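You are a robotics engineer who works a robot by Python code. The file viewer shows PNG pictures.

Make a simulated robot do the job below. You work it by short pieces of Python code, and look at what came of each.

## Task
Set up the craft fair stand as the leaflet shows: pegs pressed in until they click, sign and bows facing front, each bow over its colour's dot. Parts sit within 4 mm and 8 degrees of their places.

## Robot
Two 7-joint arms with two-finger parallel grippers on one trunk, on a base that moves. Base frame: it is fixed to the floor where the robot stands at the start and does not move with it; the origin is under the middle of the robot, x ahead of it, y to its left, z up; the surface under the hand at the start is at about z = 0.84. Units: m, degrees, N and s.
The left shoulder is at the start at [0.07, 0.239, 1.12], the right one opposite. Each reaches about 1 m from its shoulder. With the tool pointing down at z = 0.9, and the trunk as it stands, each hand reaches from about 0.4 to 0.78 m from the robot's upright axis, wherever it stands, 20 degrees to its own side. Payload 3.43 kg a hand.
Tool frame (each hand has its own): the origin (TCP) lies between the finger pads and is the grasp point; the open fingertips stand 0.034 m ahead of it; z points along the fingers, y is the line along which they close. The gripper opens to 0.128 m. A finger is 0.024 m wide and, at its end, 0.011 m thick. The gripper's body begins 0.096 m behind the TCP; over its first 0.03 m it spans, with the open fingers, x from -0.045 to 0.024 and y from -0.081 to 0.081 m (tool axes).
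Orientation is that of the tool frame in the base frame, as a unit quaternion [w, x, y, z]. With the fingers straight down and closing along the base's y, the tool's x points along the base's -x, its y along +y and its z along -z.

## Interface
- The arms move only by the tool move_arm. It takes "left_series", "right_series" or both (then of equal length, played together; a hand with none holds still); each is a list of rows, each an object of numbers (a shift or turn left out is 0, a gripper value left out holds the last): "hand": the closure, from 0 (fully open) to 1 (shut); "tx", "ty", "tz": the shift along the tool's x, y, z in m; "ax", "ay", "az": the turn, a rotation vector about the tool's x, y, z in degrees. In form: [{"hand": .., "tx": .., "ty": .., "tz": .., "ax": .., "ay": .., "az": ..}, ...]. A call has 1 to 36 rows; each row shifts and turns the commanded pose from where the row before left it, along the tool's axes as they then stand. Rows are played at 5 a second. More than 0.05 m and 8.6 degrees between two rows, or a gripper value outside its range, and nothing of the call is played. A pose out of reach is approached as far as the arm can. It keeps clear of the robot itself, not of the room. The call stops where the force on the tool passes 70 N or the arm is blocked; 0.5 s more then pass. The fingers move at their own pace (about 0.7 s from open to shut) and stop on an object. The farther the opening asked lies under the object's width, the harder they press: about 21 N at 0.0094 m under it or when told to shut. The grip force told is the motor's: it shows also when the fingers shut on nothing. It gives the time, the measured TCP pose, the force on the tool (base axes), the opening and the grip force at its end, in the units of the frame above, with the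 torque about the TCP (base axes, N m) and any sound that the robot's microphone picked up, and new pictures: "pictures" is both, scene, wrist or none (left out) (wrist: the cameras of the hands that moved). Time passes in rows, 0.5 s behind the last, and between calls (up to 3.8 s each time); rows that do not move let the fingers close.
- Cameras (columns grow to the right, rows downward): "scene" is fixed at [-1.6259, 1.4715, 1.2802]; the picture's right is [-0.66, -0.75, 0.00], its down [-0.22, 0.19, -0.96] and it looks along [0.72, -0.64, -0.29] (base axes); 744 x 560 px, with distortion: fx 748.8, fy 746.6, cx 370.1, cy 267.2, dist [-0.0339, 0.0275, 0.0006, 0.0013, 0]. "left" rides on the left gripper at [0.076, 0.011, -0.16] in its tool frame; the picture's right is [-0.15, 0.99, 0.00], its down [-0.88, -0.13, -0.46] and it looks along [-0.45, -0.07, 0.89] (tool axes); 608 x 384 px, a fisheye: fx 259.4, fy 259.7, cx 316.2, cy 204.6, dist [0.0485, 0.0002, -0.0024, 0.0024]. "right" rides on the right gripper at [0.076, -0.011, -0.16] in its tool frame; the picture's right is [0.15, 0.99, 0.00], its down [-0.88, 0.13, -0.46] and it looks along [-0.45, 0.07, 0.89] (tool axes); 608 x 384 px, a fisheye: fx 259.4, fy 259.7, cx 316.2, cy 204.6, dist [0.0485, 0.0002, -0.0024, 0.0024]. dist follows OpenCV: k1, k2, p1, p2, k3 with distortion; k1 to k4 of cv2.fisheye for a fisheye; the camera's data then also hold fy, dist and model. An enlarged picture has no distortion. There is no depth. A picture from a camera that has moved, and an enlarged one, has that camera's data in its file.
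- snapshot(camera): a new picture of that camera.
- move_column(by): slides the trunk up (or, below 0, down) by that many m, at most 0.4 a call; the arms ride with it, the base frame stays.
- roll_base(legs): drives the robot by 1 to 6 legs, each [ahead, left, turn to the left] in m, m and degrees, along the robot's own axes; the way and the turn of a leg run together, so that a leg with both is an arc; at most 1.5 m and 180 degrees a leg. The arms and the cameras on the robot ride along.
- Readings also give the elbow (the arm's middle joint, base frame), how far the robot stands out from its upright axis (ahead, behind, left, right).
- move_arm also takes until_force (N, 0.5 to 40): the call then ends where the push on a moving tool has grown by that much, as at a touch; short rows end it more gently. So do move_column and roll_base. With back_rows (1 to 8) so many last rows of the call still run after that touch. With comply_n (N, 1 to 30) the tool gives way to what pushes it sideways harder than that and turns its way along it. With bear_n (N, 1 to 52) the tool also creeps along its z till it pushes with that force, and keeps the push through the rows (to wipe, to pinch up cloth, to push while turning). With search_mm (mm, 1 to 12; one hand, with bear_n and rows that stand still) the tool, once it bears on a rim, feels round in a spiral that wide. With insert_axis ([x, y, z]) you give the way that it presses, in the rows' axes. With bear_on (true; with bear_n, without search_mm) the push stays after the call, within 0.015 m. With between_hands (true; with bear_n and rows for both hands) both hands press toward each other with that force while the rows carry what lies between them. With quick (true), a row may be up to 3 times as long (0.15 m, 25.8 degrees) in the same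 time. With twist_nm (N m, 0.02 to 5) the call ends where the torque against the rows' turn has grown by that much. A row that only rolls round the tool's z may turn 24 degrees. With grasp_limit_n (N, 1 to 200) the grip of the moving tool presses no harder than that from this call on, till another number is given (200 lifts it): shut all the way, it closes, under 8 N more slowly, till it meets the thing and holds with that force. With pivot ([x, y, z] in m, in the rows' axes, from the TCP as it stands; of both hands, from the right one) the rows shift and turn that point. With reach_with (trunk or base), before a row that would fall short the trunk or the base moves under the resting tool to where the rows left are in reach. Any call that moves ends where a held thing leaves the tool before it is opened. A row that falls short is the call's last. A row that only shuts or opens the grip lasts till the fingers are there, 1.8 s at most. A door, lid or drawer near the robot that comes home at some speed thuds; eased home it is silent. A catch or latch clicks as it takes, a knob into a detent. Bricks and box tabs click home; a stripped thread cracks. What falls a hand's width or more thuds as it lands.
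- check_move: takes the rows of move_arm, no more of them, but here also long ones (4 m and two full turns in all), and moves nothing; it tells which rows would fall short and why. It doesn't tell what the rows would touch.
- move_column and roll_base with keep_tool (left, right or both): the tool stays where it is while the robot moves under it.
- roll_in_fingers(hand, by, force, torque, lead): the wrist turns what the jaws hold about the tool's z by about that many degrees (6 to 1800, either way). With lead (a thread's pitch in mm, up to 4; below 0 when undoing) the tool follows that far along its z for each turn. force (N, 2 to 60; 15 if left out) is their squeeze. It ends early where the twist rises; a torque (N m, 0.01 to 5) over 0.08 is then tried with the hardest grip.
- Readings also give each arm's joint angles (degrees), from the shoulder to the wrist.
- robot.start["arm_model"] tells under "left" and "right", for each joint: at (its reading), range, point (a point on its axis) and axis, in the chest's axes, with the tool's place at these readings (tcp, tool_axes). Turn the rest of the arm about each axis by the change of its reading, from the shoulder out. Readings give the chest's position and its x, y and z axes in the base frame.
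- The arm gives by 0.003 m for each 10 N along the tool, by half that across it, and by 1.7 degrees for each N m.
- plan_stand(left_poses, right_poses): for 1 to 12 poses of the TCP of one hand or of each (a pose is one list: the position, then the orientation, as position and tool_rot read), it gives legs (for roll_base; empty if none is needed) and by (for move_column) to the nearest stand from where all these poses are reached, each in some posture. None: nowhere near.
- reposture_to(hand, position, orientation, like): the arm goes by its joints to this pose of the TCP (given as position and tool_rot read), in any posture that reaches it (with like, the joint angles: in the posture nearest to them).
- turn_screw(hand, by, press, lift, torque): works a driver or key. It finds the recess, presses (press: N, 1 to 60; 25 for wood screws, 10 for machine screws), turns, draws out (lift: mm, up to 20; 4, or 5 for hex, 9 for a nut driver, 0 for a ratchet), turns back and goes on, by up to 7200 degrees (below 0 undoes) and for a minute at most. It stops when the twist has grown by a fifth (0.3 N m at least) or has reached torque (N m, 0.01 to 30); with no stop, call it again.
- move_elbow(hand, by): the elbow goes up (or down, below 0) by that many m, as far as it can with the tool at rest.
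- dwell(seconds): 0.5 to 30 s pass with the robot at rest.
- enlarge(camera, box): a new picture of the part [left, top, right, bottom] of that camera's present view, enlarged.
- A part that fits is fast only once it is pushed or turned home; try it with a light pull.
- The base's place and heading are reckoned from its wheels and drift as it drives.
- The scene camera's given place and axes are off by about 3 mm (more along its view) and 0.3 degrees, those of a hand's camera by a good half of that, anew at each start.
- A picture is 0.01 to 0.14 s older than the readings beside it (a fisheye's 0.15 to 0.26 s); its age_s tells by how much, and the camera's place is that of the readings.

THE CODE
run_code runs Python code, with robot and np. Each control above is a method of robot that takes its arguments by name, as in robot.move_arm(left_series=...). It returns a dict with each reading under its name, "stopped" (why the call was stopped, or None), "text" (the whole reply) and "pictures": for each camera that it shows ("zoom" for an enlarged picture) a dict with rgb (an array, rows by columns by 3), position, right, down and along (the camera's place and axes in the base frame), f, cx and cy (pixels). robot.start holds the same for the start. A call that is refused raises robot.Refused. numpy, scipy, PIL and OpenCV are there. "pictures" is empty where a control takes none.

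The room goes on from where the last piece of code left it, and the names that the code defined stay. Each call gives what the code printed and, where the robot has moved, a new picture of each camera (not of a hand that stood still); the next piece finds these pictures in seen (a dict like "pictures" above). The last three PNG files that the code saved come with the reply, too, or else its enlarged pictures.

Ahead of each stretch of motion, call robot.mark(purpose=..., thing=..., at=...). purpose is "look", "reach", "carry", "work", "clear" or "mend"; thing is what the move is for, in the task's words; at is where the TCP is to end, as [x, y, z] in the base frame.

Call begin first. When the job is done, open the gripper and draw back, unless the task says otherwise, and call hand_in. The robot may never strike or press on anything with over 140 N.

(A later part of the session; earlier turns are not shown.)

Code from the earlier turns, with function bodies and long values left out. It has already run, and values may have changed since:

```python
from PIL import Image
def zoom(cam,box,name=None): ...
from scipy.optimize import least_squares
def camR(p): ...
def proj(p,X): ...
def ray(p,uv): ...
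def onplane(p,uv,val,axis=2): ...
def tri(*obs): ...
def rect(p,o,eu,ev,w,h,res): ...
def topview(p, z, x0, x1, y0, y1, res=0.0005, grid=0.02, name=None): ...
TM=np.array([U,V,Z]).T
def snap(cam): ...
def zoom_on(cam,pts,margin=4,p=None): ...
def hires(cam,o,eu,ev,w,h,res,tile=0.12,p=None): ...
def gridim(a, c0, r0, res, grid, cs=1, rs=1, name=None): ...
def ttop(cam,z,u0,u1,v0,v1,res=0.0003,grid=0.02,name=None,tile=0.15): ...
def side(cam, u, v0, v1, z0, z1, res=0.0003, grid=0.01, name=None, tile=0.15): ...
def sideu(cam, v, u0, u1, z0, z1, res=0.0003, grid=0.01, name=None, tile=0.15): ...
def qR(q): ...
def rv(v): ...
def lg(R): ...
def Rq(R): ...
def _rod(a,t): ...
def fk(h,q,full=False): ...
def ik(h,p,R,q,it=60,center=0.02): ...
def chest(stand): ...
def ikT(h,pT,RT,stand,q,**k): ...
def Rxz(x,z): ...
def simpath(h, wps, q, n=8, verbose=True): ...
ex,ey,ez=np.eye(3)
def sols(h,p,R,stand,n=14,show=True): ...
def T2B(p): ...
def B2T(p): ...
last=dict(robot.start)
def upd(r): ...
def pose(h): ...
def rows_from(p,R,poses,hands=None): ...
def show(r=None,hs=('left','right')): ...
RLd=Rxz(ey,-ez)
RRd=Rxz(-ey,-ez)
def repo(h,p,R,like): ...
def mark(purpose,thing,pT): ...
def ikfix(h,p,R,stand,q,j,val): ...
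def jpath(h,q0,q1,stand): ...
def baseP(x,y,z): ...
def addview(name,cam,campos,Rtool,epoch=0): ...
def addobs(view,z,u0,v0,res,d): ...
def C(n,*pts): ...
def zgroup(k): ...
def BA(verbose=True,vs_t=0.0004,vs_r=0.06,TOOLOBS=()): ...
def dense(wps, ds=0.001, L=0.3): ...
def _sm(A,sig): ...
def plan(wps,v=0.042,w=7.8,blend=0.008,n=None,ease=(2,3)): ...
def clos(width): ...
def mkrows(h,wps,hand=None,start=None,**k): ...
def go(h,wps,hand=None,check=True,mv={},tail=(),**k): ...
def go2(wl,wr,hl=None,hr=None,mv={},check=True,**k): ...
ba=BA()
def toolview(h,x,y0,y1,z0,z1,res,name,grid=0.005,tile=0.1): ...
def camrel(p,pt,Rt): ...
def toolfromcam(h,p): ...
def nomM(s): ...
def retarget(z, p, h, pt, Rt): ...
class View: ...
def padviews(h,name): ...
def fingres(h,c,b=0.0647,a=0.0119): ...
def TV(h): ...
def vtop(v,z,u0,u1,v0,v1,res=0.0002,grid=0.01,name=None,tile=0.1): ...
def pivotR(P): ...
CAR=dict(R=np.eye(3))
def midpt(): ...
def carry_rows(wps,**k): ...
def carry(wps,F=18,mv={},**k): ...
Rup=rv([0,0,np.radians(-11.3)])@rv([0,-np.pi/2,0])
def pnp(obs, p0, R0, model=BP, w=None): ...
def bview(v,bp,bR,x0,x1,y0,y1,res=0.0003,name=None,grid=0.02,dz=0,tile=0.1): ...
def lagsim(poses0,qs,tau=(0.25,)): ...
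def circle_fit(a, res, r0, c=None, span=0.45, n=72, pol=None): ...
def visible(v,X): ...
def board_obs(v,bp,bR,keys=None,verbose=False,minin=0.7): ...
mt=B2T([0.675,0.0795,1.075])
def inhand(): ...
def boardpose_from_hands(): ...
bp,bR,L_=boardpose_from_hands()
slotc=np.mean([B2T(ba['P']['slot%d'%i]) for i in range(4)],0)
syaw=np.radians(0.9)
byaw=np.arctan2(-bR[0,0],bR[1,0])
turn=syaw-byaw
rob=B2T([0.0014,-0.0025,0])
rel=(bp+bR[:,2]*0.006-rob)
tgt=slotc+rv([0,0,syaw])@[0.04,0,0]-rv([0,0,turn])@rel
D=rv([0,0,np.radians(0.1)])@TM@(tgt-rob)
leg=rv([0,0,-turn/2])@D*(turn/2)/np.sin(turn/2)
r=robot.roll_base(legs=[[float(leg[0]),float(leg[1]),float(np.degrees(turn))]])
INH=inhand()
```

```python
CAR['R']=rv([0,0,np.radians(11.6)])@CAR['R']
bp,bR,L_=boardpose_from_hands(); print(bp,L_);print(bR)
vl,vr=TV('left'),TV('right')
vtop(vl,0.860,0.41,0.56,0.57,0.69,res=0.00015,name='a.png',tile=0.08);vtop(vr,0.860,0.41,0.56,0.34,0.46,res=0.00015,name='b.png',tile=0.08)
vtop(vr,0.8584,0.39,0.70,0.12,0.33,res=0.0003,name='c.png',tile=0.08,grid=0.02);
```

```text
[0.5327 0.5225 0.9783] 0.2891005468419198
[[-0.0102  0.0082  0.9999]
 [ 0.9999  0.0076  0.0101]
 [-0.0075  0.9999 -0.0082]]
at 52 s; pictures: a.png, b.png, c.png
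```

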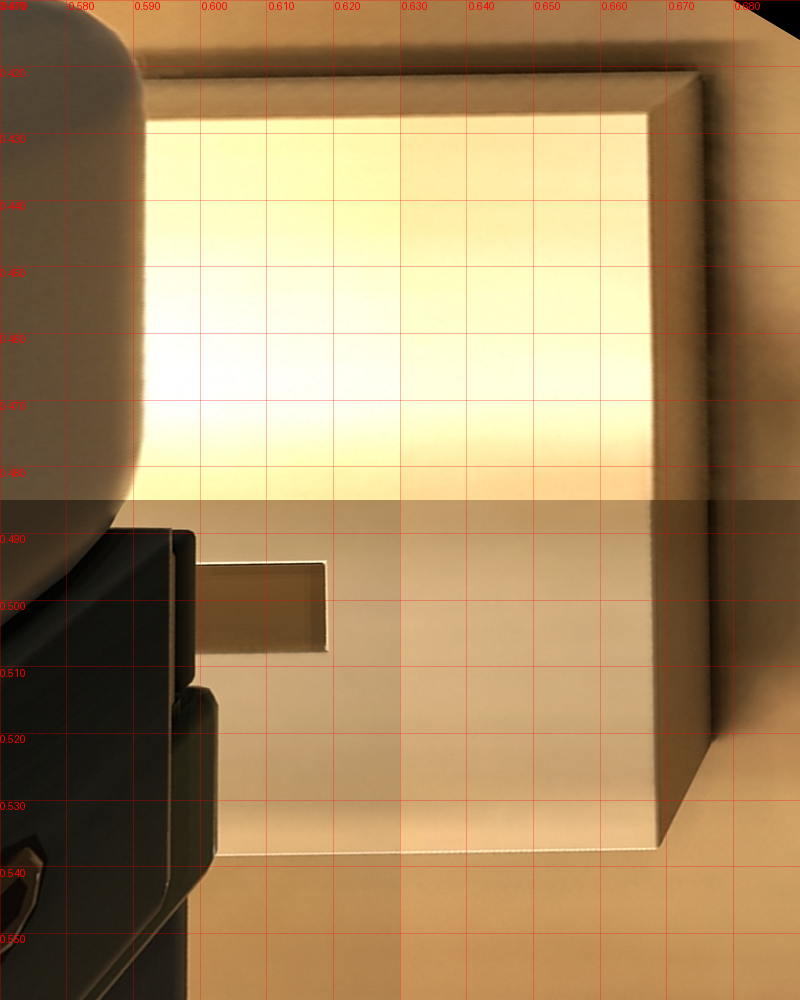

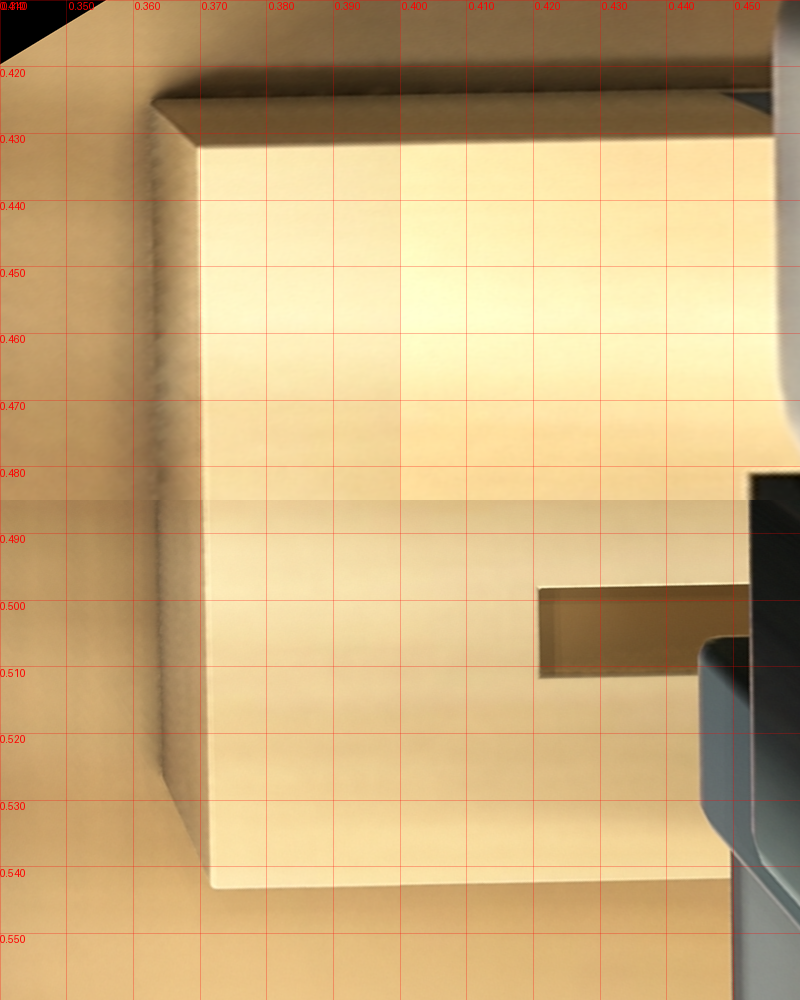

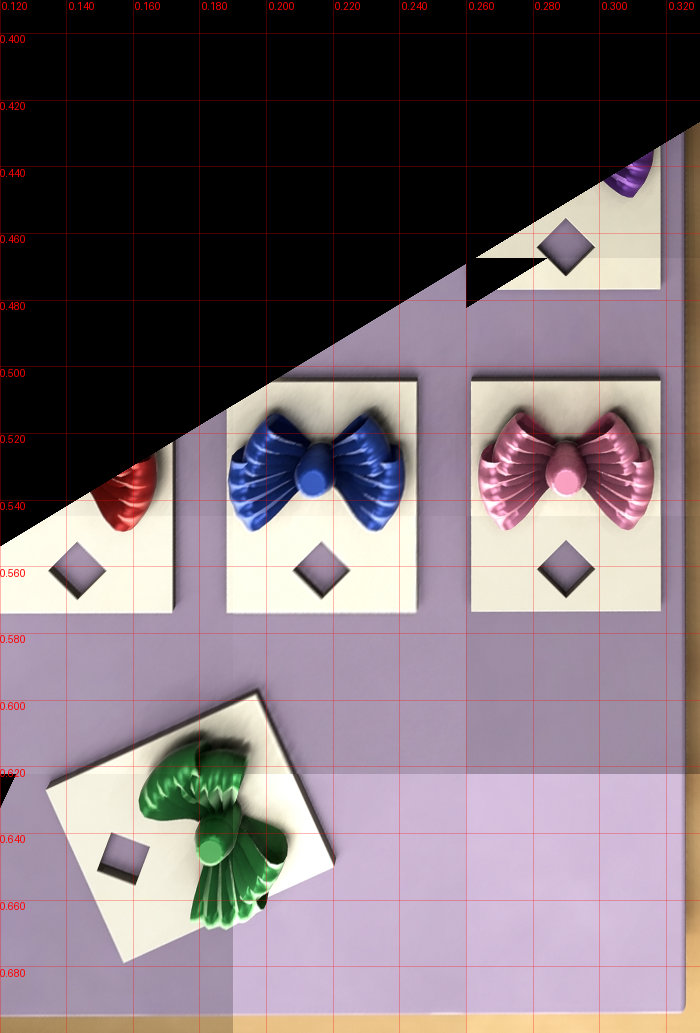

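```python
BM={'FL':[-0.073,0.15,0],'KL':[0.037,0.15,0],'sFL':[-0.0066,0.1008,0],'sKL':[0.0066,0.1008,0],'FR':[-0.073,-0.15,0],'KR':[0.037,-0.15,0],'sFR':[-0.0066,-0.1008,0],'sKR':[0.0066,-0.1008,0]}
def fit4(v,pts,model,x0):
    o=v.p['position']
    def f(x):
        R=rv([0,0,x[3]]); return np.concatenate([np.cross(x[:3]+R@model[k]-o,(X-o)/np.linalg.norm(X-o)) for k,X in pts.items()])*1e3
    s=least_squares(f,x0,x_scale=0.001); return s.x,np.sqrt(np.mean(s.fun**2)*1.5)
def px(d,z,u0,v0,res): return {k:np.array([u0+r*res,v0+c*res,z]) for k,(c,r) in d.items()}
xl,e1=fit4(vl,px(dict(FL=(648,114),KL=(657,849),sFL=(326,563),sKL=(327,651)),0.86,0.41,0.57,0.00015),BM,[0.5,0.52,0.86,0.015])
xr,e2=fit4(vr,px(dict(FR=(197,148),KR=(211,888),sFR=(539,588),sKR=(540,678)),0.86,0.41,0.34,0.00015),BM,[0.5,0.52,0.86,0.015])
def need(xl,xr):
    out={}
    for h,x,s in(('left',xl,1),('right',xr,-1)):
        p,R=pose(h); p_,R_=INH[h]; tab=p+R@(p_+R_@[0.1*s,-0.0195,0.006]); sl=x[:3]+rv([0,0,x[3]])@[0,0.1*s,0]; out[h]=(tab,sl)
        print(h,'tab',tab,'slot',sl,'d',sl-tab,'yaw slot %.2f board %.2f'%(np.degrees(x[3]),np.degrees(np.arctan2(-(R@R_)[0,0],(R@R_)[1,0]))))
    return out
print(xl,e1,xr,e2); nd=need(xl,xr)
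def carry_target(nd,dz):
    tl,sl=nd['left'];tr,sr=nd['right']; bp,bR,_=boardpose_from_hands()
    a=(tl-tr)/np.linalg.norm(tl-tr); up=bR[:,1]-a*(a@bR[:,1]); up/=np.linalg.norm(up); A=np.c_[a,up,np.cross(a,up)]
    b=(sl-sr)/np.linalg.norm(sl-sr); up2=ez-b*(b@ez); up2/=np.linalg.norm(up2); Bm=np.c_[b,up2,np.cross(b,up2)]
    dR=Bm@A.T; m=midpt(); mt=(sl+sr)/2+[0,0,dz]+dR@(m-(tl+tr)/2); print('dR',np.degrees(lg(dR)),'dm',mt-m); return mt,dR@CAR['R']
mt,Rt=carry_target(nd,0.006)
a,b,piv,_=carry_rows([(mt,Rt),(mt-[0,0,0.03],Rt)],v=0.02); print(robot.check_move(left_series=a,right_series=b,pivot=piv)['text'])
```

```text
[0.5022 0.5183 0.8603 0.0138] 0.07545903772976927 [0.5012 0.5201 0.8626 0.0199] 0.09524295958241698
left tab [0.5383 0.6227 0.9577] slot [0.5008 0.6183 0.8603] d [-0.0375 -0.0044 -0.0974] yaw slot 0.79 board 1.16
right tab [0.5397 0.423  0.9596] slot [0.5032 0.4201 0.8626] d [-0.0365 -0.0029 -0.097 ] yaw slot 1.14 board 0.12
dR [-0.1249 -0.4719  0.2767] dm [-0.038  -0.0034 -0.0912]
every row is in reach
at 52 s; pictures: scene
```

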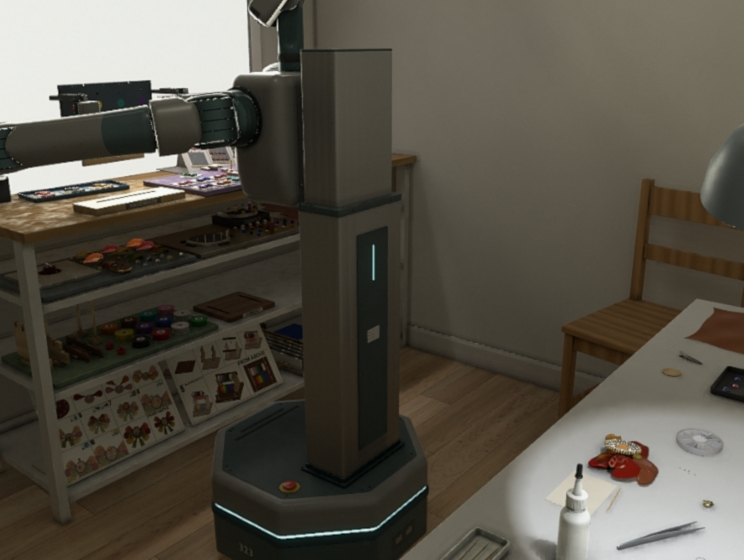

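```python
mark('carry','board',mt+[-0.026,-0.157,-0.026])
m=midpt()
r=carry([(m*0.25+mt*0.75+(mt-m)*np.array([0.2,0.2,0]),Rt),(mt,Rt)],F=30,v=0.008,w=2,ease=(3,4)); show(r)
vl,vr=TV('left'),TV('right')
vtop(vl,0.861,0.41,0.56,0.57,0.69,res=0.00015,name='a.png',tile=0.15);vtop(vr,0.861,0.41,0.56,0.34,0.46,res=0.00015,name='b.png',tile=0.15)
INH=inhand()
```

```text
16 rows
t 55.3 stopped: None
{"left joints allow a turn about the tool's z of": [210.0, -270.0], "right joints allow a turn about the tool's z of": [250.0, -230.0]}
left pT [0.4782 0.6762 0.9843] x [ 0.0082  1.     -0.0031] z [ 1.     -0.0082  0.0007]
   F [-0.5288 30.2794 -1.8   ] M [-0.1787  0.1271  0.82  ] w 0.128 g 0.1 q [67.4, 54.9, -91.4, 141.0, -24.1, -86.0, 2.4]
right pT [0.471  0.3617 0.9853] x [ 0.017  -0.9999  0.    ] z [ 0.9999  0.017  -0.    ]
   F [ -1.6886 -29.6364  -2.1   ] M [ 0.3     0.0221 -0.9   ] w 0.1278 g 0.0 q [87.6, 23.9, -114.5, 136.0, -13.6, -113.8, 17.0]
left 3 centre in tool [-0.0125  0.0003  0.0156] e 0.042 [('dre', array([374.5, 235.8])), ('dpi', array([269.5, 248.5])), ('hpi', array([303.9, 244.6]))]
right 2 centre in tool [-0.0121 -0.0008  0.0253] e 9 [('dpu', array([255.1, 229.5])), ('dbl', array([357.8, 242. ]))]
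at 55 s; pictures: scene, right, left, a.png, b.png
```

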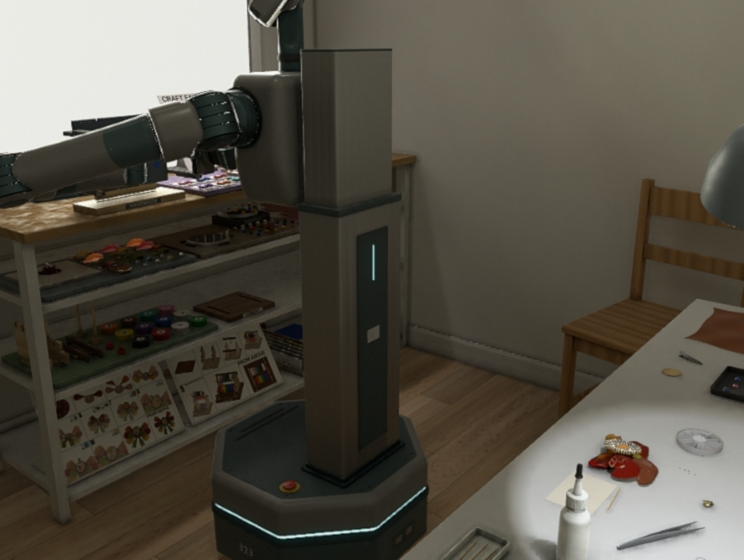

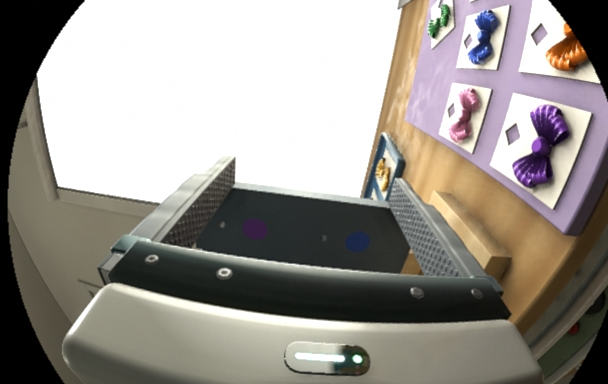

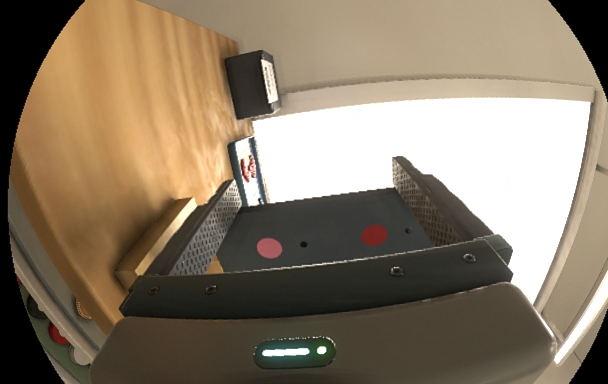

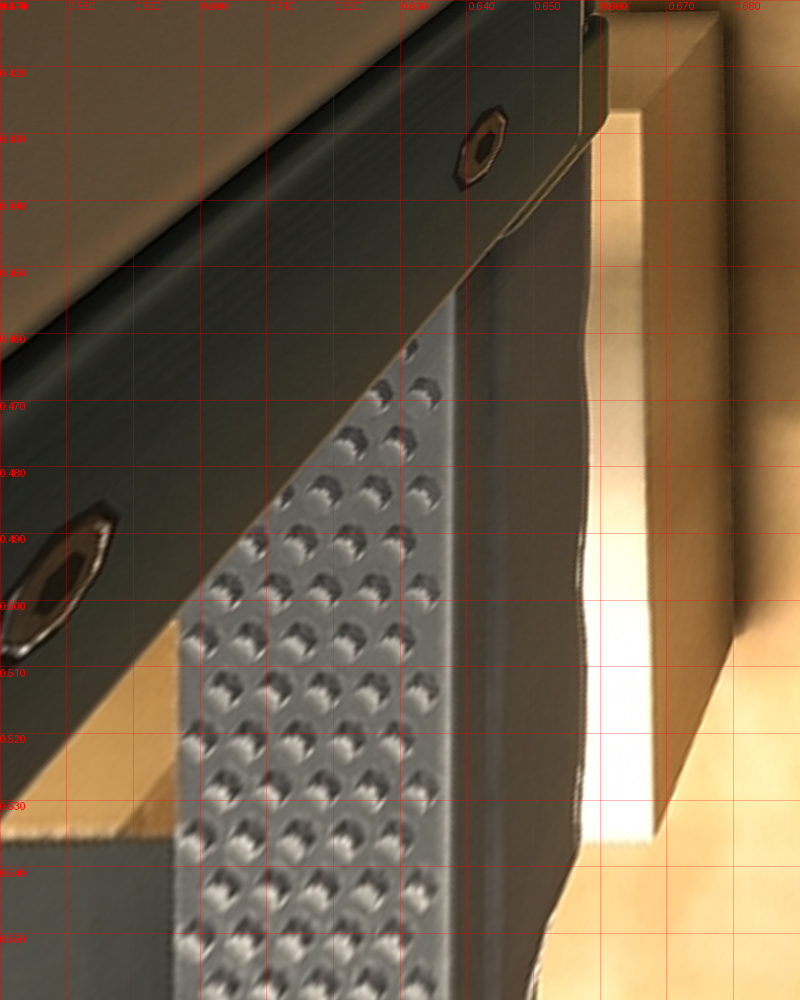

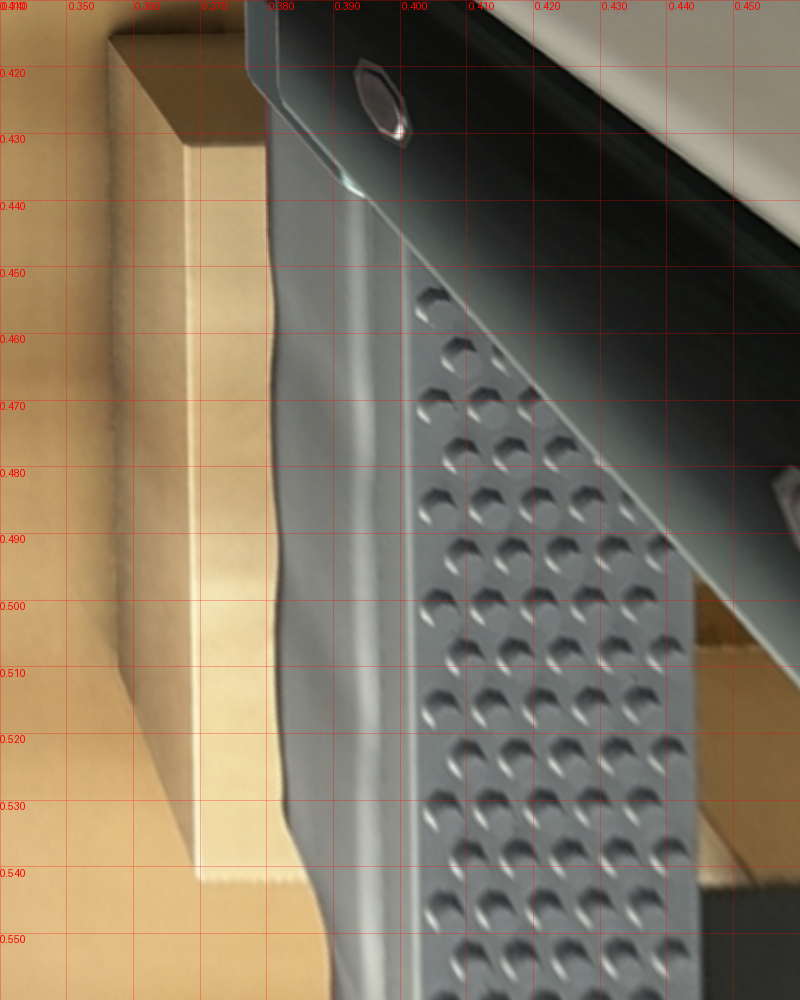

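```python
v0=View('left'); o=[(k,v0.p['position'],ray(v0.p,uv)) for k,uv in dict(dre=(374.45,235.72),hre=(408.63,230.55),dpi=(269.52,248.42),hpi=(303.8,244.45)).items()]
INH['left']=pnp(o,*INH['left'])[:2]
xl,e1=fit4(vl,px(dict(FL=(641,110),KL=(654,842)),0.861,0.41,0.57,0.00015),BM,[0.5,0.52,0.86,0.015])
xr,e2=fit4(vr,px(dict(FR=(184,146),KR=(196,881)),0.861,0.41,0.34,0.00015),BM,[0.5,0.52,0.86,0.015])
print(xl,xr); nd=need(xl,xr); mt,Rt=carry_target(nd,0.0)
```

```text
[0.5023 0.5173 0.8608 0.0178] [0.5022 0.5186 0.8613 0.0163]
left tab [0.5004 0.6188 0.8669] slot [0.5006 0.6173 0.8608] d [ 0.0002 -0.0015 -0.0061] yaw slot 1.02 board 0.66
right tab [0.5018 0.419  0.8685] slot [0.5038 0.4186 0.8613] d [ 0.002  -0.0004 -0.0072] yaw slot 0.94 board 0.12
dR [ 0.3119 -0.1126  0.5231] dm [ 0.0009 -0.0016 -0.0066]
at 55 s; pictures: none, as the robot has not moved
```

```python
mt=mt+[0,0.0005,0]
mark('carry','board',mt+[-0.026,-0.157,-0.0195])
wps=[(mt+[0,0,0.003],Rt),(mt+[0,0,-0.005],Rt)]
try:
    r=carry(wps,F=30,v=0.0015,w=0.3,blend=0.001,ease=(1,1),mv=dict(until_force=6))
except robot.Refused as e:
    print('refused',e); r=carry([(mt+[0,0,0.003],Rt),(mt+[0,0,-0.002],Rt)],F=30,v=0.0015,w=0.3,blend=0.001,ease=(1,1))
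show(r); print(midpt()-mt)
Image.fromarray(snap('scene')['rgb'][110:230,40:200]).resize((800,600)).save('a.png')
zoom('scene',[65,170,170,222],'a.png');
```

```text
9 rows
t 57.8 stopped: None
{"left joints allow a turn about the tool's z of": [210.0, -270.0], "right joints allow a turn about the tool's z of": [250.0, -230.0]}
left pT [0.4766 0.6748 0.9732] x [-0.0049  1.      0.0016] z [1.     0.0049 0.0042]
   F [ 0.2191 28.908  -1.5   ] M [-0.0489 -0.0413  0.8   ] w 0.128 g 0.0 q [65.7, 54.1, -91.9, 140.3, -26.3, -87.0, 2.5]
right pT [0.4743 0.3596 0.9716] x [ 0.0289 -0.9996 -0.0035] z [0.9996 0.0289 0.0044]
   F [ -1.0019 -29.7724  -0.4   ] M [ 0.1685  0.0788 -0.9   ] w 0.1278 g 0.1 q [86.3, 24.5, -115.7, 134.9, -15.9, -112.3, 17.7]
[-0.     -0.0003 -0.0056]
at 58 s; pictures: scene, right, left, a.png
```

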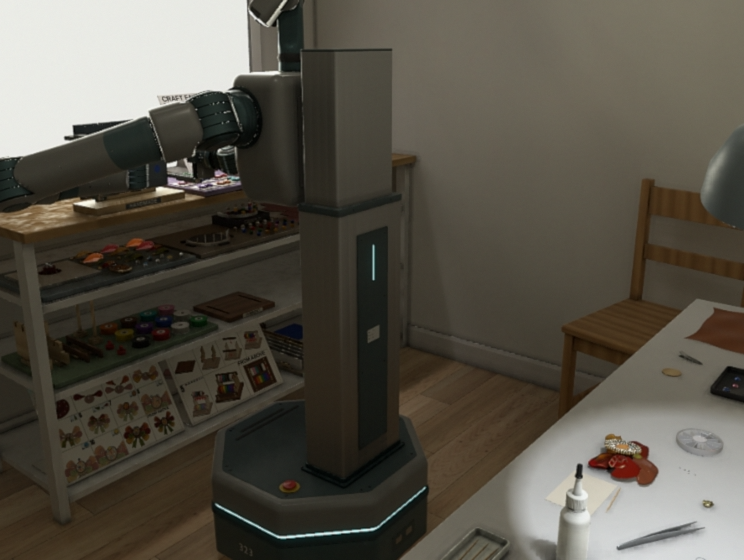

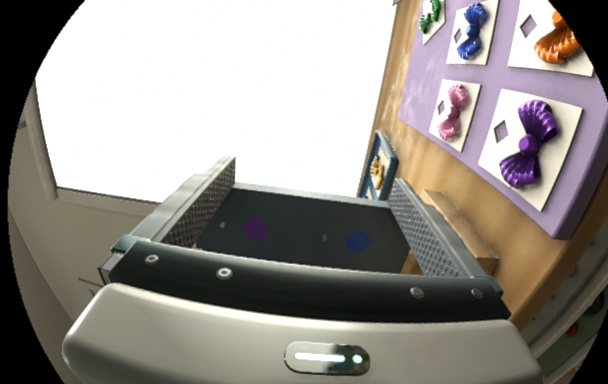

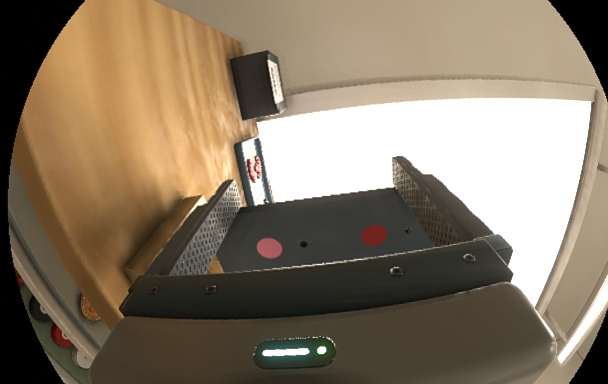

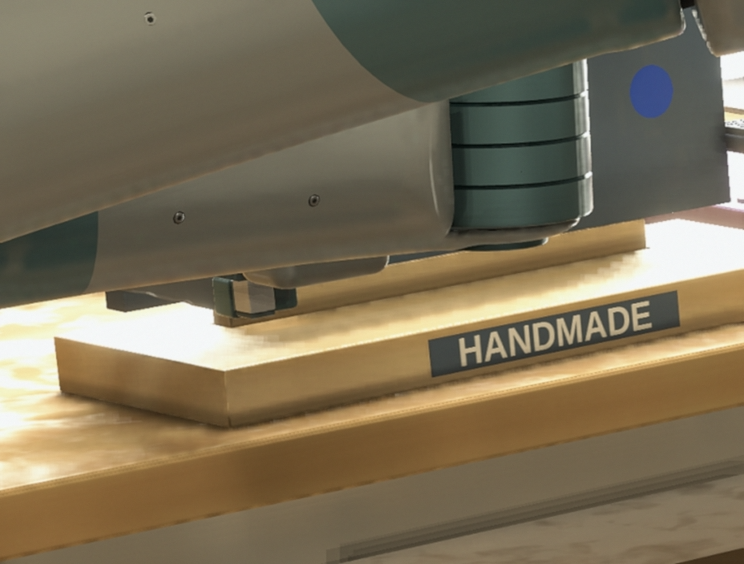

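```python
mark('work','board',pose('right')[0]+[0,0,-0.014])
m=midpt()
r=carry([(m+[0,0,-0.018],CAR['R'])],F=30,v=0.002,w=0.3,blend=0.001,ease=(1,1),mv=dict(until_force=12)); show(r); print(midpt()-m); print([l for l in r['text'].split('\n') if 'sound' in l or 'click' in l or 'heard' in l])
zoom('scene',[65,170,170,222],'a.png');
```

```text
10 rows
t 60.7 stopped: stopped in row 10 (left hand): the force on the tool changed by as much as was asked; the commanded pose now lies on the row's line, as far along as the tool got
{"left joints allow a turn about the tool's z of": [210.0, -270.0], "right joints allow a turn about the tool's z of": [240.0, -210.0], 'stopped in row 10 (left hand)': "the force on the tool changed by as much as was asked; the commanded pose now lies on the row's line, as far along as the tool got"}
left pT [0.4771 0.6749 0.9579] x [-0.0119  0.9999 -0.0001] z [0.9999 0.0119 0.011 ]
   F [-0.0204  0.4118  0.2   ] M [ 0.0354 -0.0274 -0.03  ] w 0.128 g 0.1 q [63.2, 53.5, -91.8, 138.9, -29.1, -86.9, 3.2]
right pT [0.473  0.3598 0.9554] x [ 0.0199 -0.9998 -0.0002] z [0.9998 0.0199 0.0071]
   F [-0.5079 -1.0208  0.3   ] M [0.   0.   0.05] w 0.1278 g 0.3 q [84.1, 24.0, -116.3, 133.5, -18.1, -112.6, 17.6]
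[-0.0004  0.0001 -0.0156]
[]
at 61 s; pictures: scene, right, left, a.png
```

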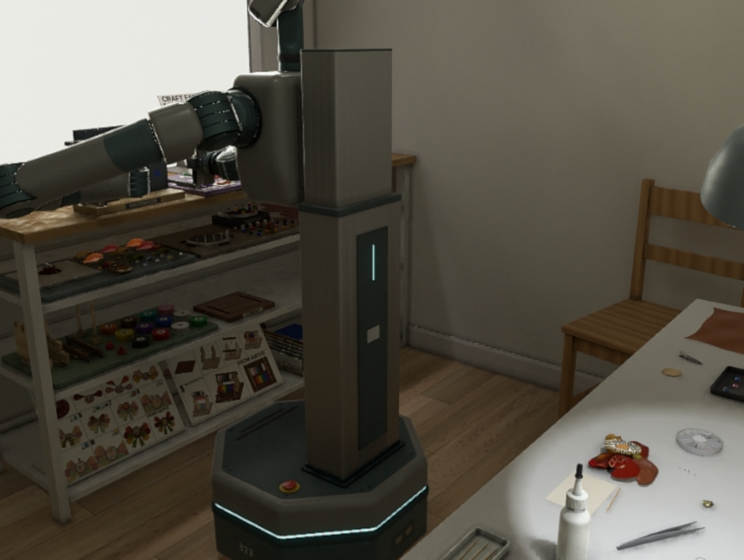

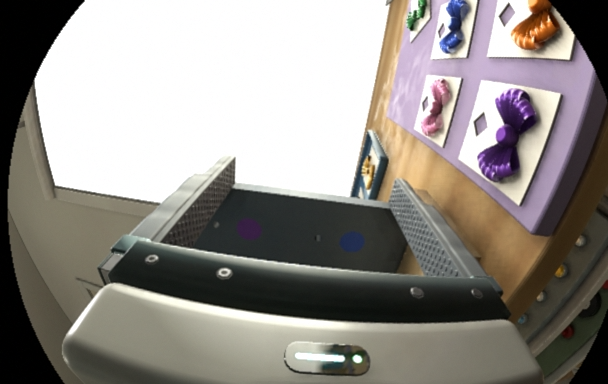

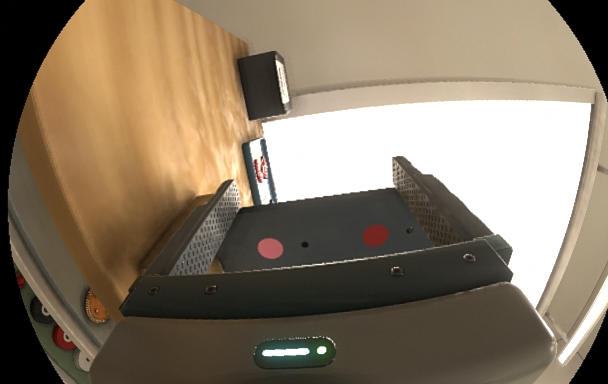

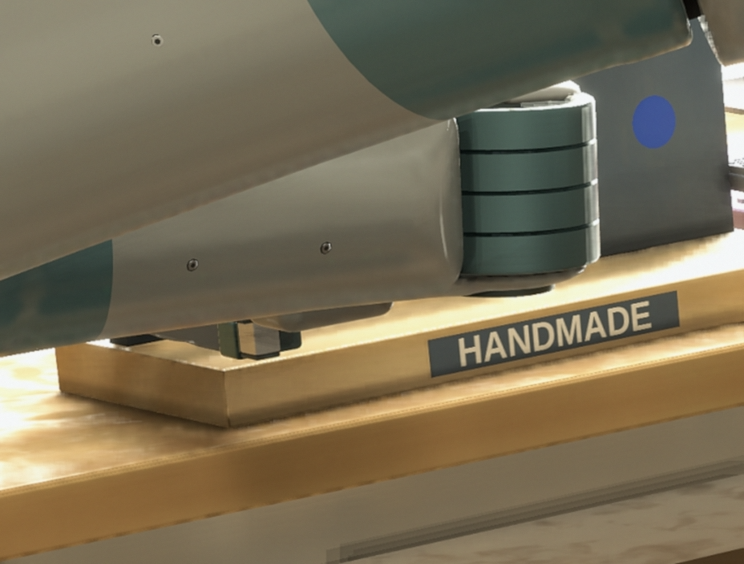

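```python
SY=np.radians(0.97); Rs=rv([0,0,SY]); SC=np.array([0.5022,0.518,0.861])   # slot centre, top of base
def SP(du,bx,h): return SC+Rs@[du,bx,h]
RLh=Rs@RLd
pl,Rl=pose('left');pr,Rr=pose('right')
wl=[(pl+[0,0.018,0.004],Rl),(SP(-0.008,0.182,0.125),rv([0,np.radians(70),0])@Rl),(SP(0,0.15,0.125),RLh),(SP(0,0.072,0.121),RLh)]
pegs={k:B2T(ba['P'][k])+[0.0015,0.005,0] for k in ba['P'] if k.startswith('peg')}
hov=pegs['pegB0']+[0,0,0.034+0.02]
wr=[(pr+[0,-0.02,0.006],Rr),([0.44,0.20,1.0],rv([0,np.radians(55),0])@Rr),(hov+[0,0.01,0.02],RRd),(hov,RRd)]
n=max(len(mkrows('left',wl)),len(mkrows('right',wr)))
a=mkrows('left',wl,lambda s:clos(0.05) if s>2.7 else 0.0,n=n);b=mkrows('right',wr,lambda s:clos(0.022) if s>1.6 else 0.0,n=n)
c=robot.check_move(left_series=a,right_series=b); print(n,c['text'])
simpath('right',[(pr,Rr,(-0.124,0.436,0.3,1.12))]+[(p,R,(-0.124,0.436,0.3,1.12)) for p,R in wr],last['right_joint angles']);
simpath('left',[(pl,Rl,(-0.124,0.436,0.3,1.12))]+[(p,R,(-0.124,0.436,0.3,1.12)) for p,R in wl],last['left_joint angles']);
```

```text
16 every row is in reach
   right [ 45.  29. -71. 135. -34. -92. -21.] err 0.0001 margin 5 elbow [0.23 0.01 0.85]
   right [ 84.  52. -68. 134.  64. -97. -14.] err 0.0062 margin 1 elbow [ 0.23 -0.12  1.1 ]
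   right [103.  58. -92. 110. 100. -96. -38.] err 0.0000 margin 12 elbow [ 0.19 -0.15  1.18]
   right [105.  59. -97. 110.  99. -93. -40.] err 0.0000 margin 19 elbow [ 0.18 -0.16  1.18]
   left [ 47.  56. -73. 139. -29. -78.  -4.] err 0.0000 margin 5 elbow [0.14 1.01 0.95]
   left [ 90.  50. -77. 114.  77. -94. -27.] err 0.0000 margin 2 elbow [0.24 0.98 1.13]
   left [103.  40. -95.  95. 101. -93. -34.] err 0.0000 margin 22 elbow [0.28 0.92 1.2 ]
   left [105.  31. -98.  94. 103. -89. -28.] err 0.0000 margin 23 elbow [0.31 0.87 1.21]
at 61 s; pictures: scene
```

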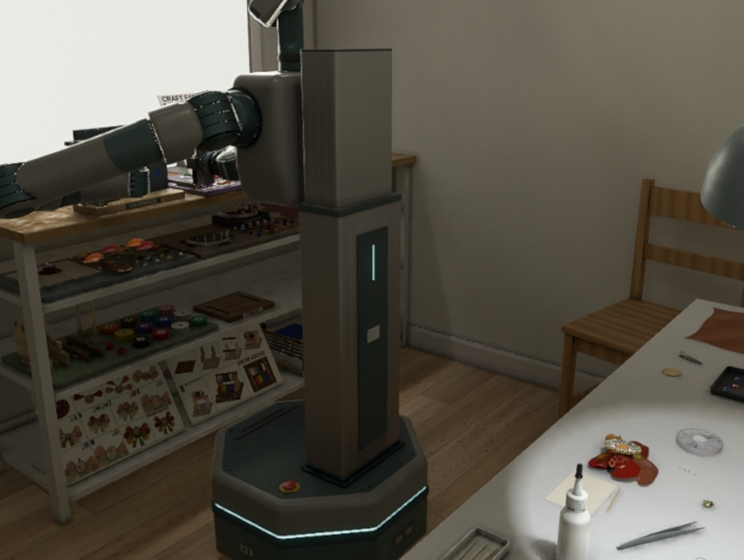

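```python
mark('reach','peg',pegs['pegB0']+[0,0,-0.002])
r=upd(robot.move_arm(left_series=a,right_series=b)); show(r)
vl,vr=TV('left'),TV('right')
vtop(vr,0.876,0.39,0.73,-0.10,0.16,res=0.0003,name='a.png',tile=0.09,grid=0.02)
zoom('scene',[50,110,180,225],'b.png');
```

```text
t 64.5 stopped: None
{"left joints allow a turn about the tool's z of": [140.0, -200.0], "right joints allow a turn about the tool's z of": [210.0, -130.0]}
left pT [0.5006 0.5886 0.9823] x [-0.0099  1.     -0.0003] z [ 0.0028 -0.0003 -1.    ]
   F [-0.9003 -0.9431  0.1   ] M [0.0019 0.0098 0.    ] w 0.0495 g 0.1 q [94.8, 30.9, -81.6, 94.0, 94.7, -100.4, -25.8]
right pT [0.425  0.0789 0.9668] x [ 0.0115 -0.9999  0.0006] z [ 0.0056 -0.0005 -1.    ]
   F [-0.1573  0.235  -0.3   ] M [-0.0079  0.0118  0.03  ] w 0.0219 g 0.0 q [105.5, 59.9, -97.3, 109.5, 98.9, -92.9, -41.1]
at 65 s; pictures: scene, right, left, a.png, b.png
```

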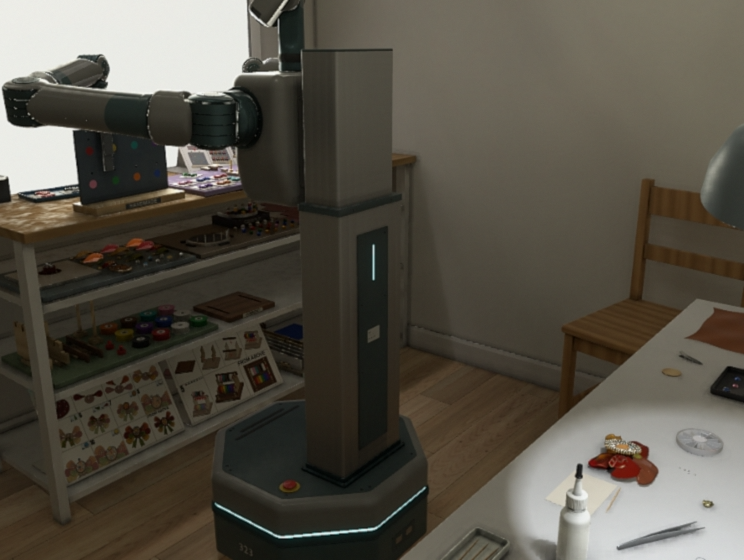

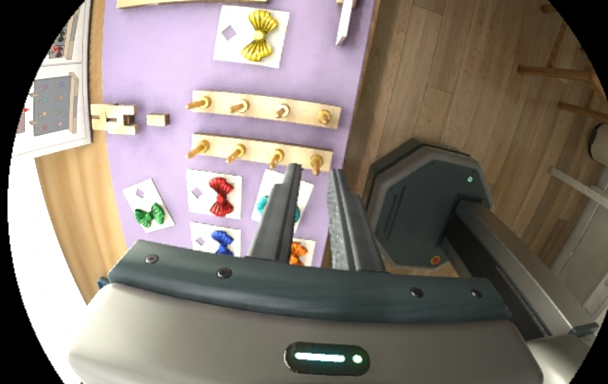

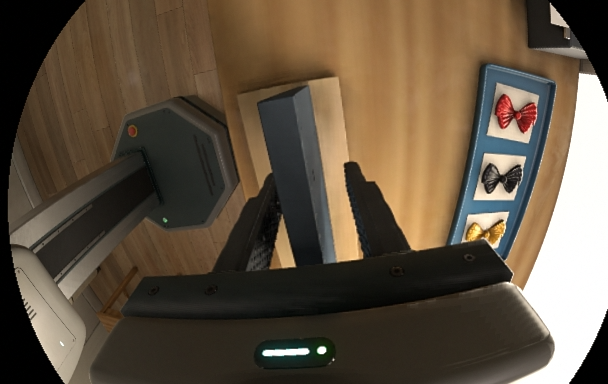

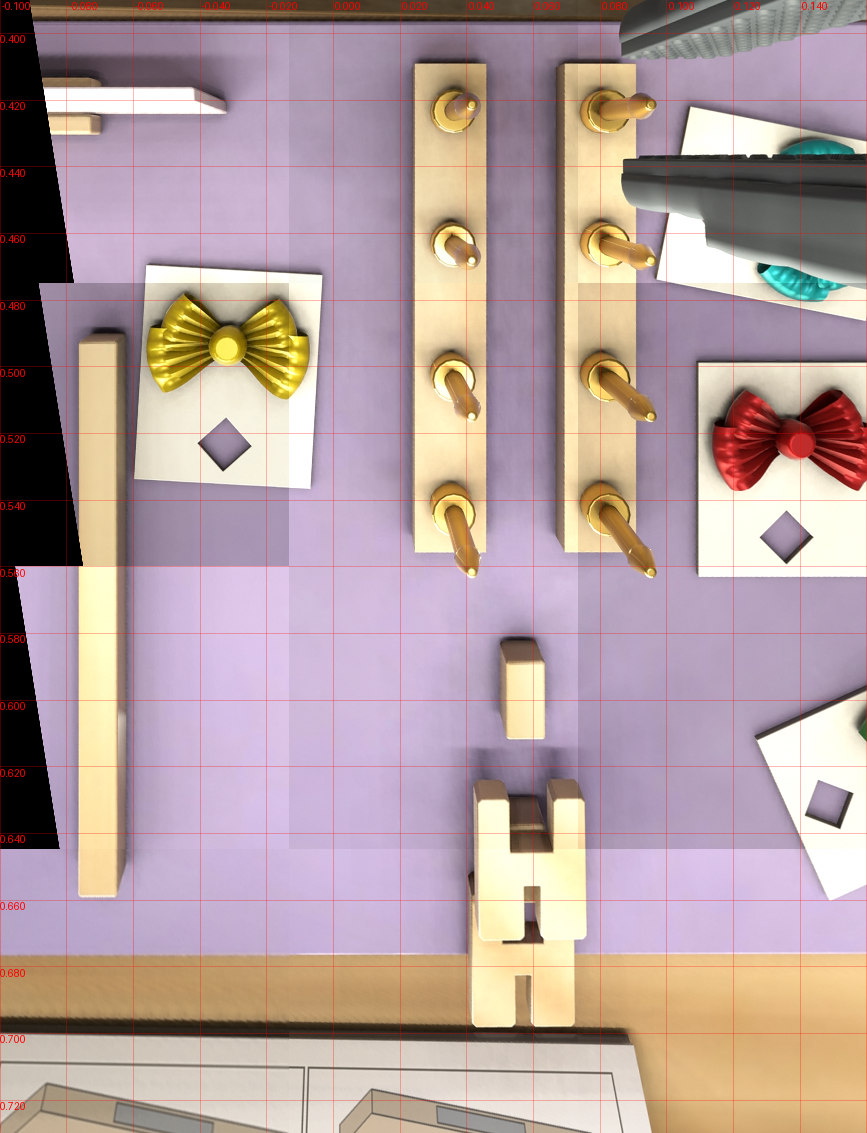

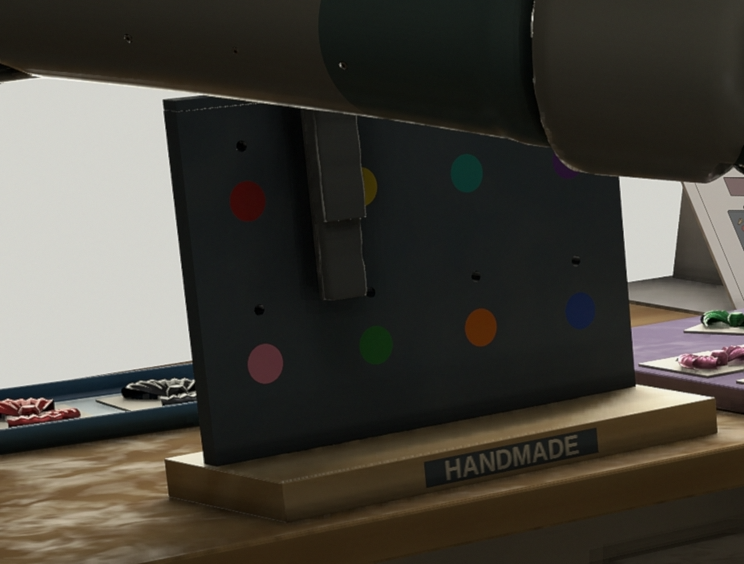

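```python
a=vl.rect([0.45,0.6635,1.075],ex,-ez,0.10,0.24,0.0002,tile=0.08); gridim(a,0.45,1.075,0.0002,0.01,rs=-1,name='a.png')
vtop(vl,0.861,0.41,0.56,0.57,0.69,res=0.00015,name='b.png',tile=0.15)
vtop(vr,0.876,0.405,0.565,0.02,0.11,res=0.00015,name='c.png',tile=0.055);
```

```text
at 65 s; pictures: a.png, b.png, c.png
```

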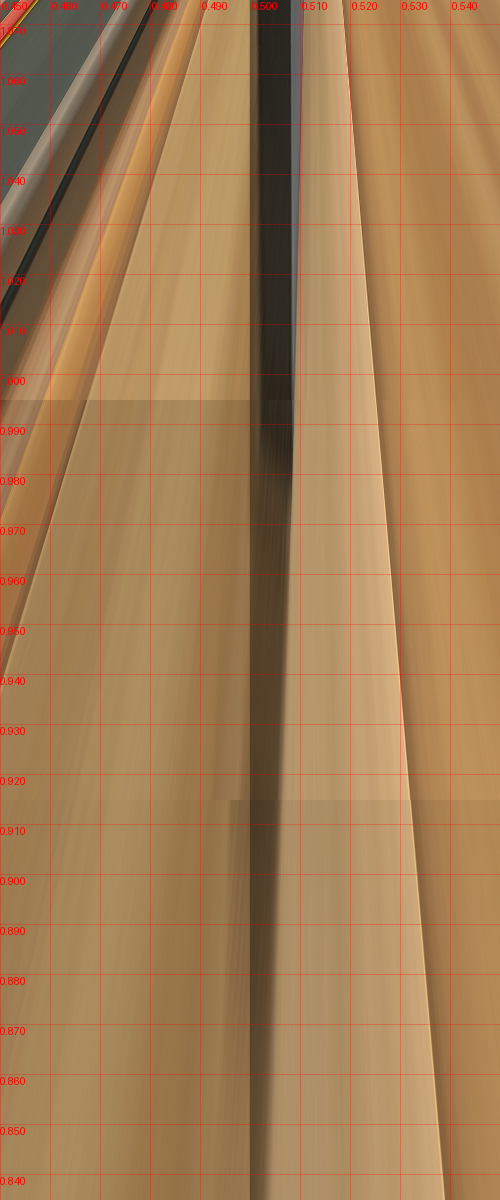

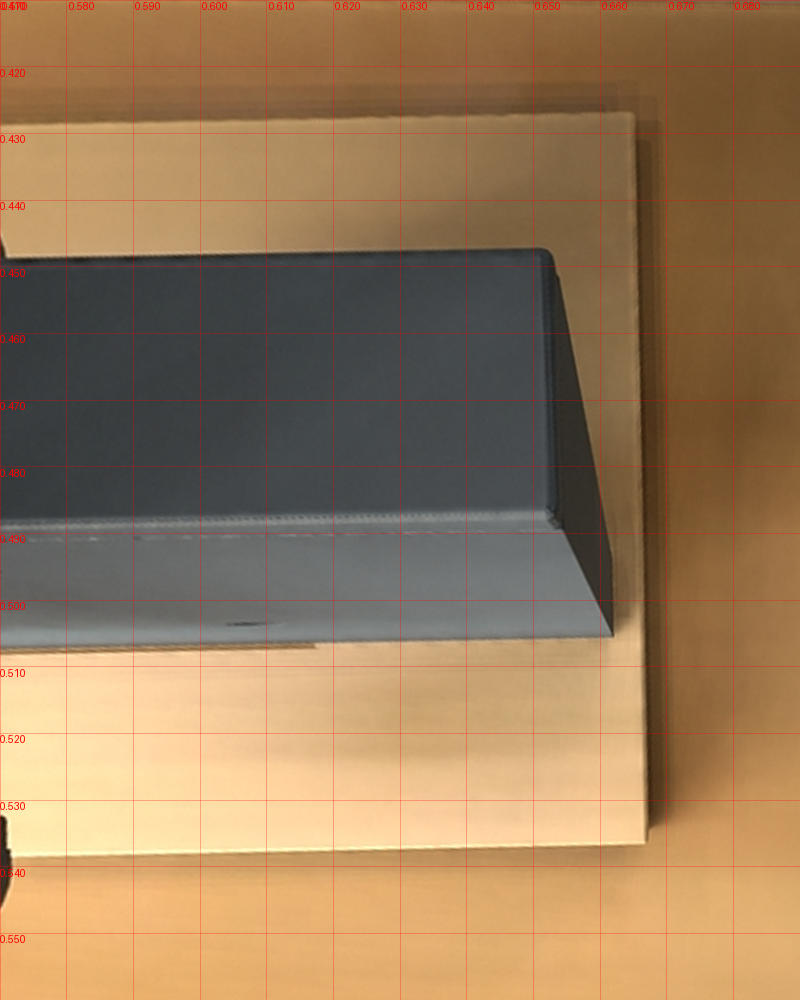

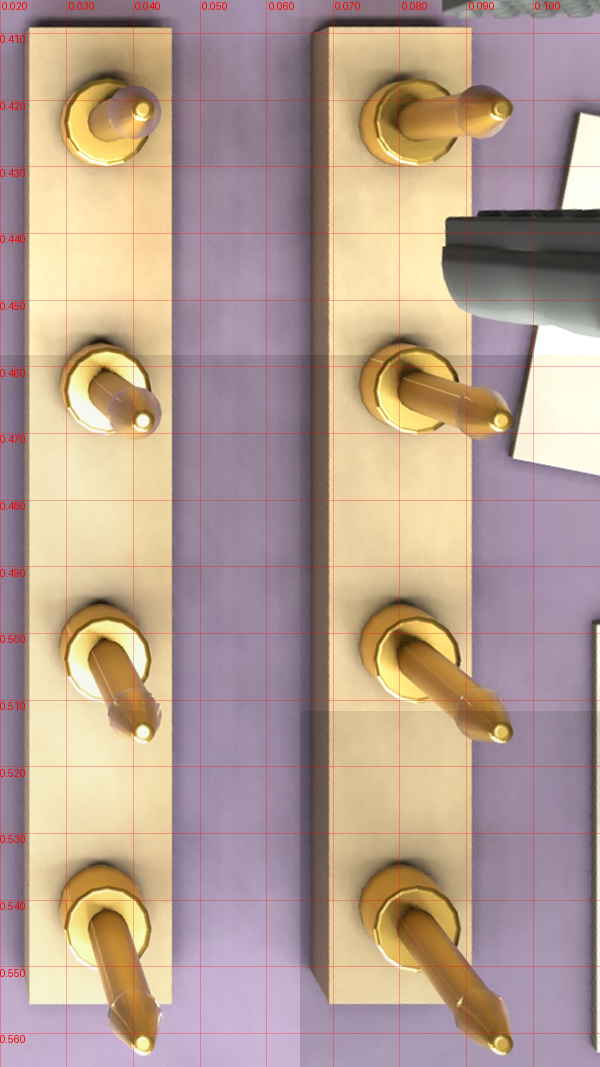

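```python
PM={}
for i in range(4): PM['A%d'%i]=np.array([0.04*i,-0.046,0]); PM['B%d'%i]=np.array([0.04*i,0,0])
tips=dict(A0=(142.5,109),A1=(143,420),A2=(143,732),A3=(143,1043.5),B0=(501,109),B1=(501.5,420.5),B2=(502,732.5),B3=(502,1044))
xp,e=fit4(vr,px(tips,0.876,0.405,0.02,0.00015),PM,[0.42,0.08,0.912,0]); print(xp,e)
PEG={k:xp[:3]+rv([0,0,xp[3]])@m for k,m in PM.items()}
def tippatch(v,X,half=0.005,res=0.00008):
    return v.rect(X-[half,half,0],ey,ex,2*half,2*half,res)
TIPT=[tippatch(vr,PEG[k],0.0016) for k in('B0','A0','B1')]
Image.fromarray(np.hstack([tippatch(vr,PEG[k]) for k in PEG])).save('a.png')
def grip_rows(h,val,n=3): return [{'hand':val}]+[{'hand':val}]*(n-1)
mark('reach','peg',PEG['B0']+[0,0,0.0005])
b=mkrows('right',[(PEG['B0']+[0,0,0.028],RRd),(PEG['B0']+[0,0,0.0006],RRd)],v=0.016,blend=0.003)
a=[{'hand':1.0}]*len(b)
r=upd(robot.move_arm(left_series=a,right_series=b)); show(r)
if np.linalg.norm(r['right_contact_force'])<4:
    r=upd(robot.move_arm(right_series=[{'hand':1.0}])); show(r,('right',))
toolview_=lambda h,x,y0,y1,z0,z1,res,name,grid=0.005: gridim(View(h).rect([x,y0,z0],ey,ez,y1-y0,z1-z0,res),y0,z0,res,grid,name=name)
toolview_('right',0.0,-0.02,0.02,-0.01,0.07,0.0001,'b.png');
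```

```text
[0.4233 0.0819 0.9121 0.0004] 0.036045686704770465
t 66.2 stopped: None
{"left joints allow a turn about the tool's z of": [140.0, -200.0], "right joints allow a turn about the tool's z of": [210.0, -130.0]}
left pT [0.5003 0.5874 0.9827] x [-0.0171  0.9999  0.    ] z [ 0.  0. -1.]
   F [ 0.0787 -0.1175 -0.4   ] M [-0.0373  0.0176  0.2   ] w 0.0119 g 21.4 q [94.8, 30.8, -81.6, 93.8, 94.7, -100.4, -25.6]
right pT [0.4243 0.0836 0.9102] x [-0.0001 -1.      0.0013] z [-0.0015 -0.0013 -1.    ]
   F [ 0.7061 -0.0379  0.7   ] M [ 0.0177 -0.0137 -0.03  ] w 0.0219 g 0.2 q [99.9, 59.9, -98.6, 110.6, 94.6, -88.2, -39.4]
t 66.8 stopped: None
{'left_mean force': [0.83, 0.34, -0.13], 'right_mean force': [-2.04, -0.25, 0.87], "right joints allow a turn about the tool's z of": [210.0, -130.0]}
right pT [0.425  0.0827 0.9093] x [-0.0001 -1.     -0.0021] z [-0.0069  0.0021 -1.    ]
   F [-3.2362  0.1311  2.1   ] M [ 0.0135  0.1197 -0.01  ] w 0.0117 g 21.0 q [99.9, 59.8, -98.6, 110.4, 94.8, -88.4, -39.6]
at 67 s; pictures: scene, right, left, a.png, b.png
```

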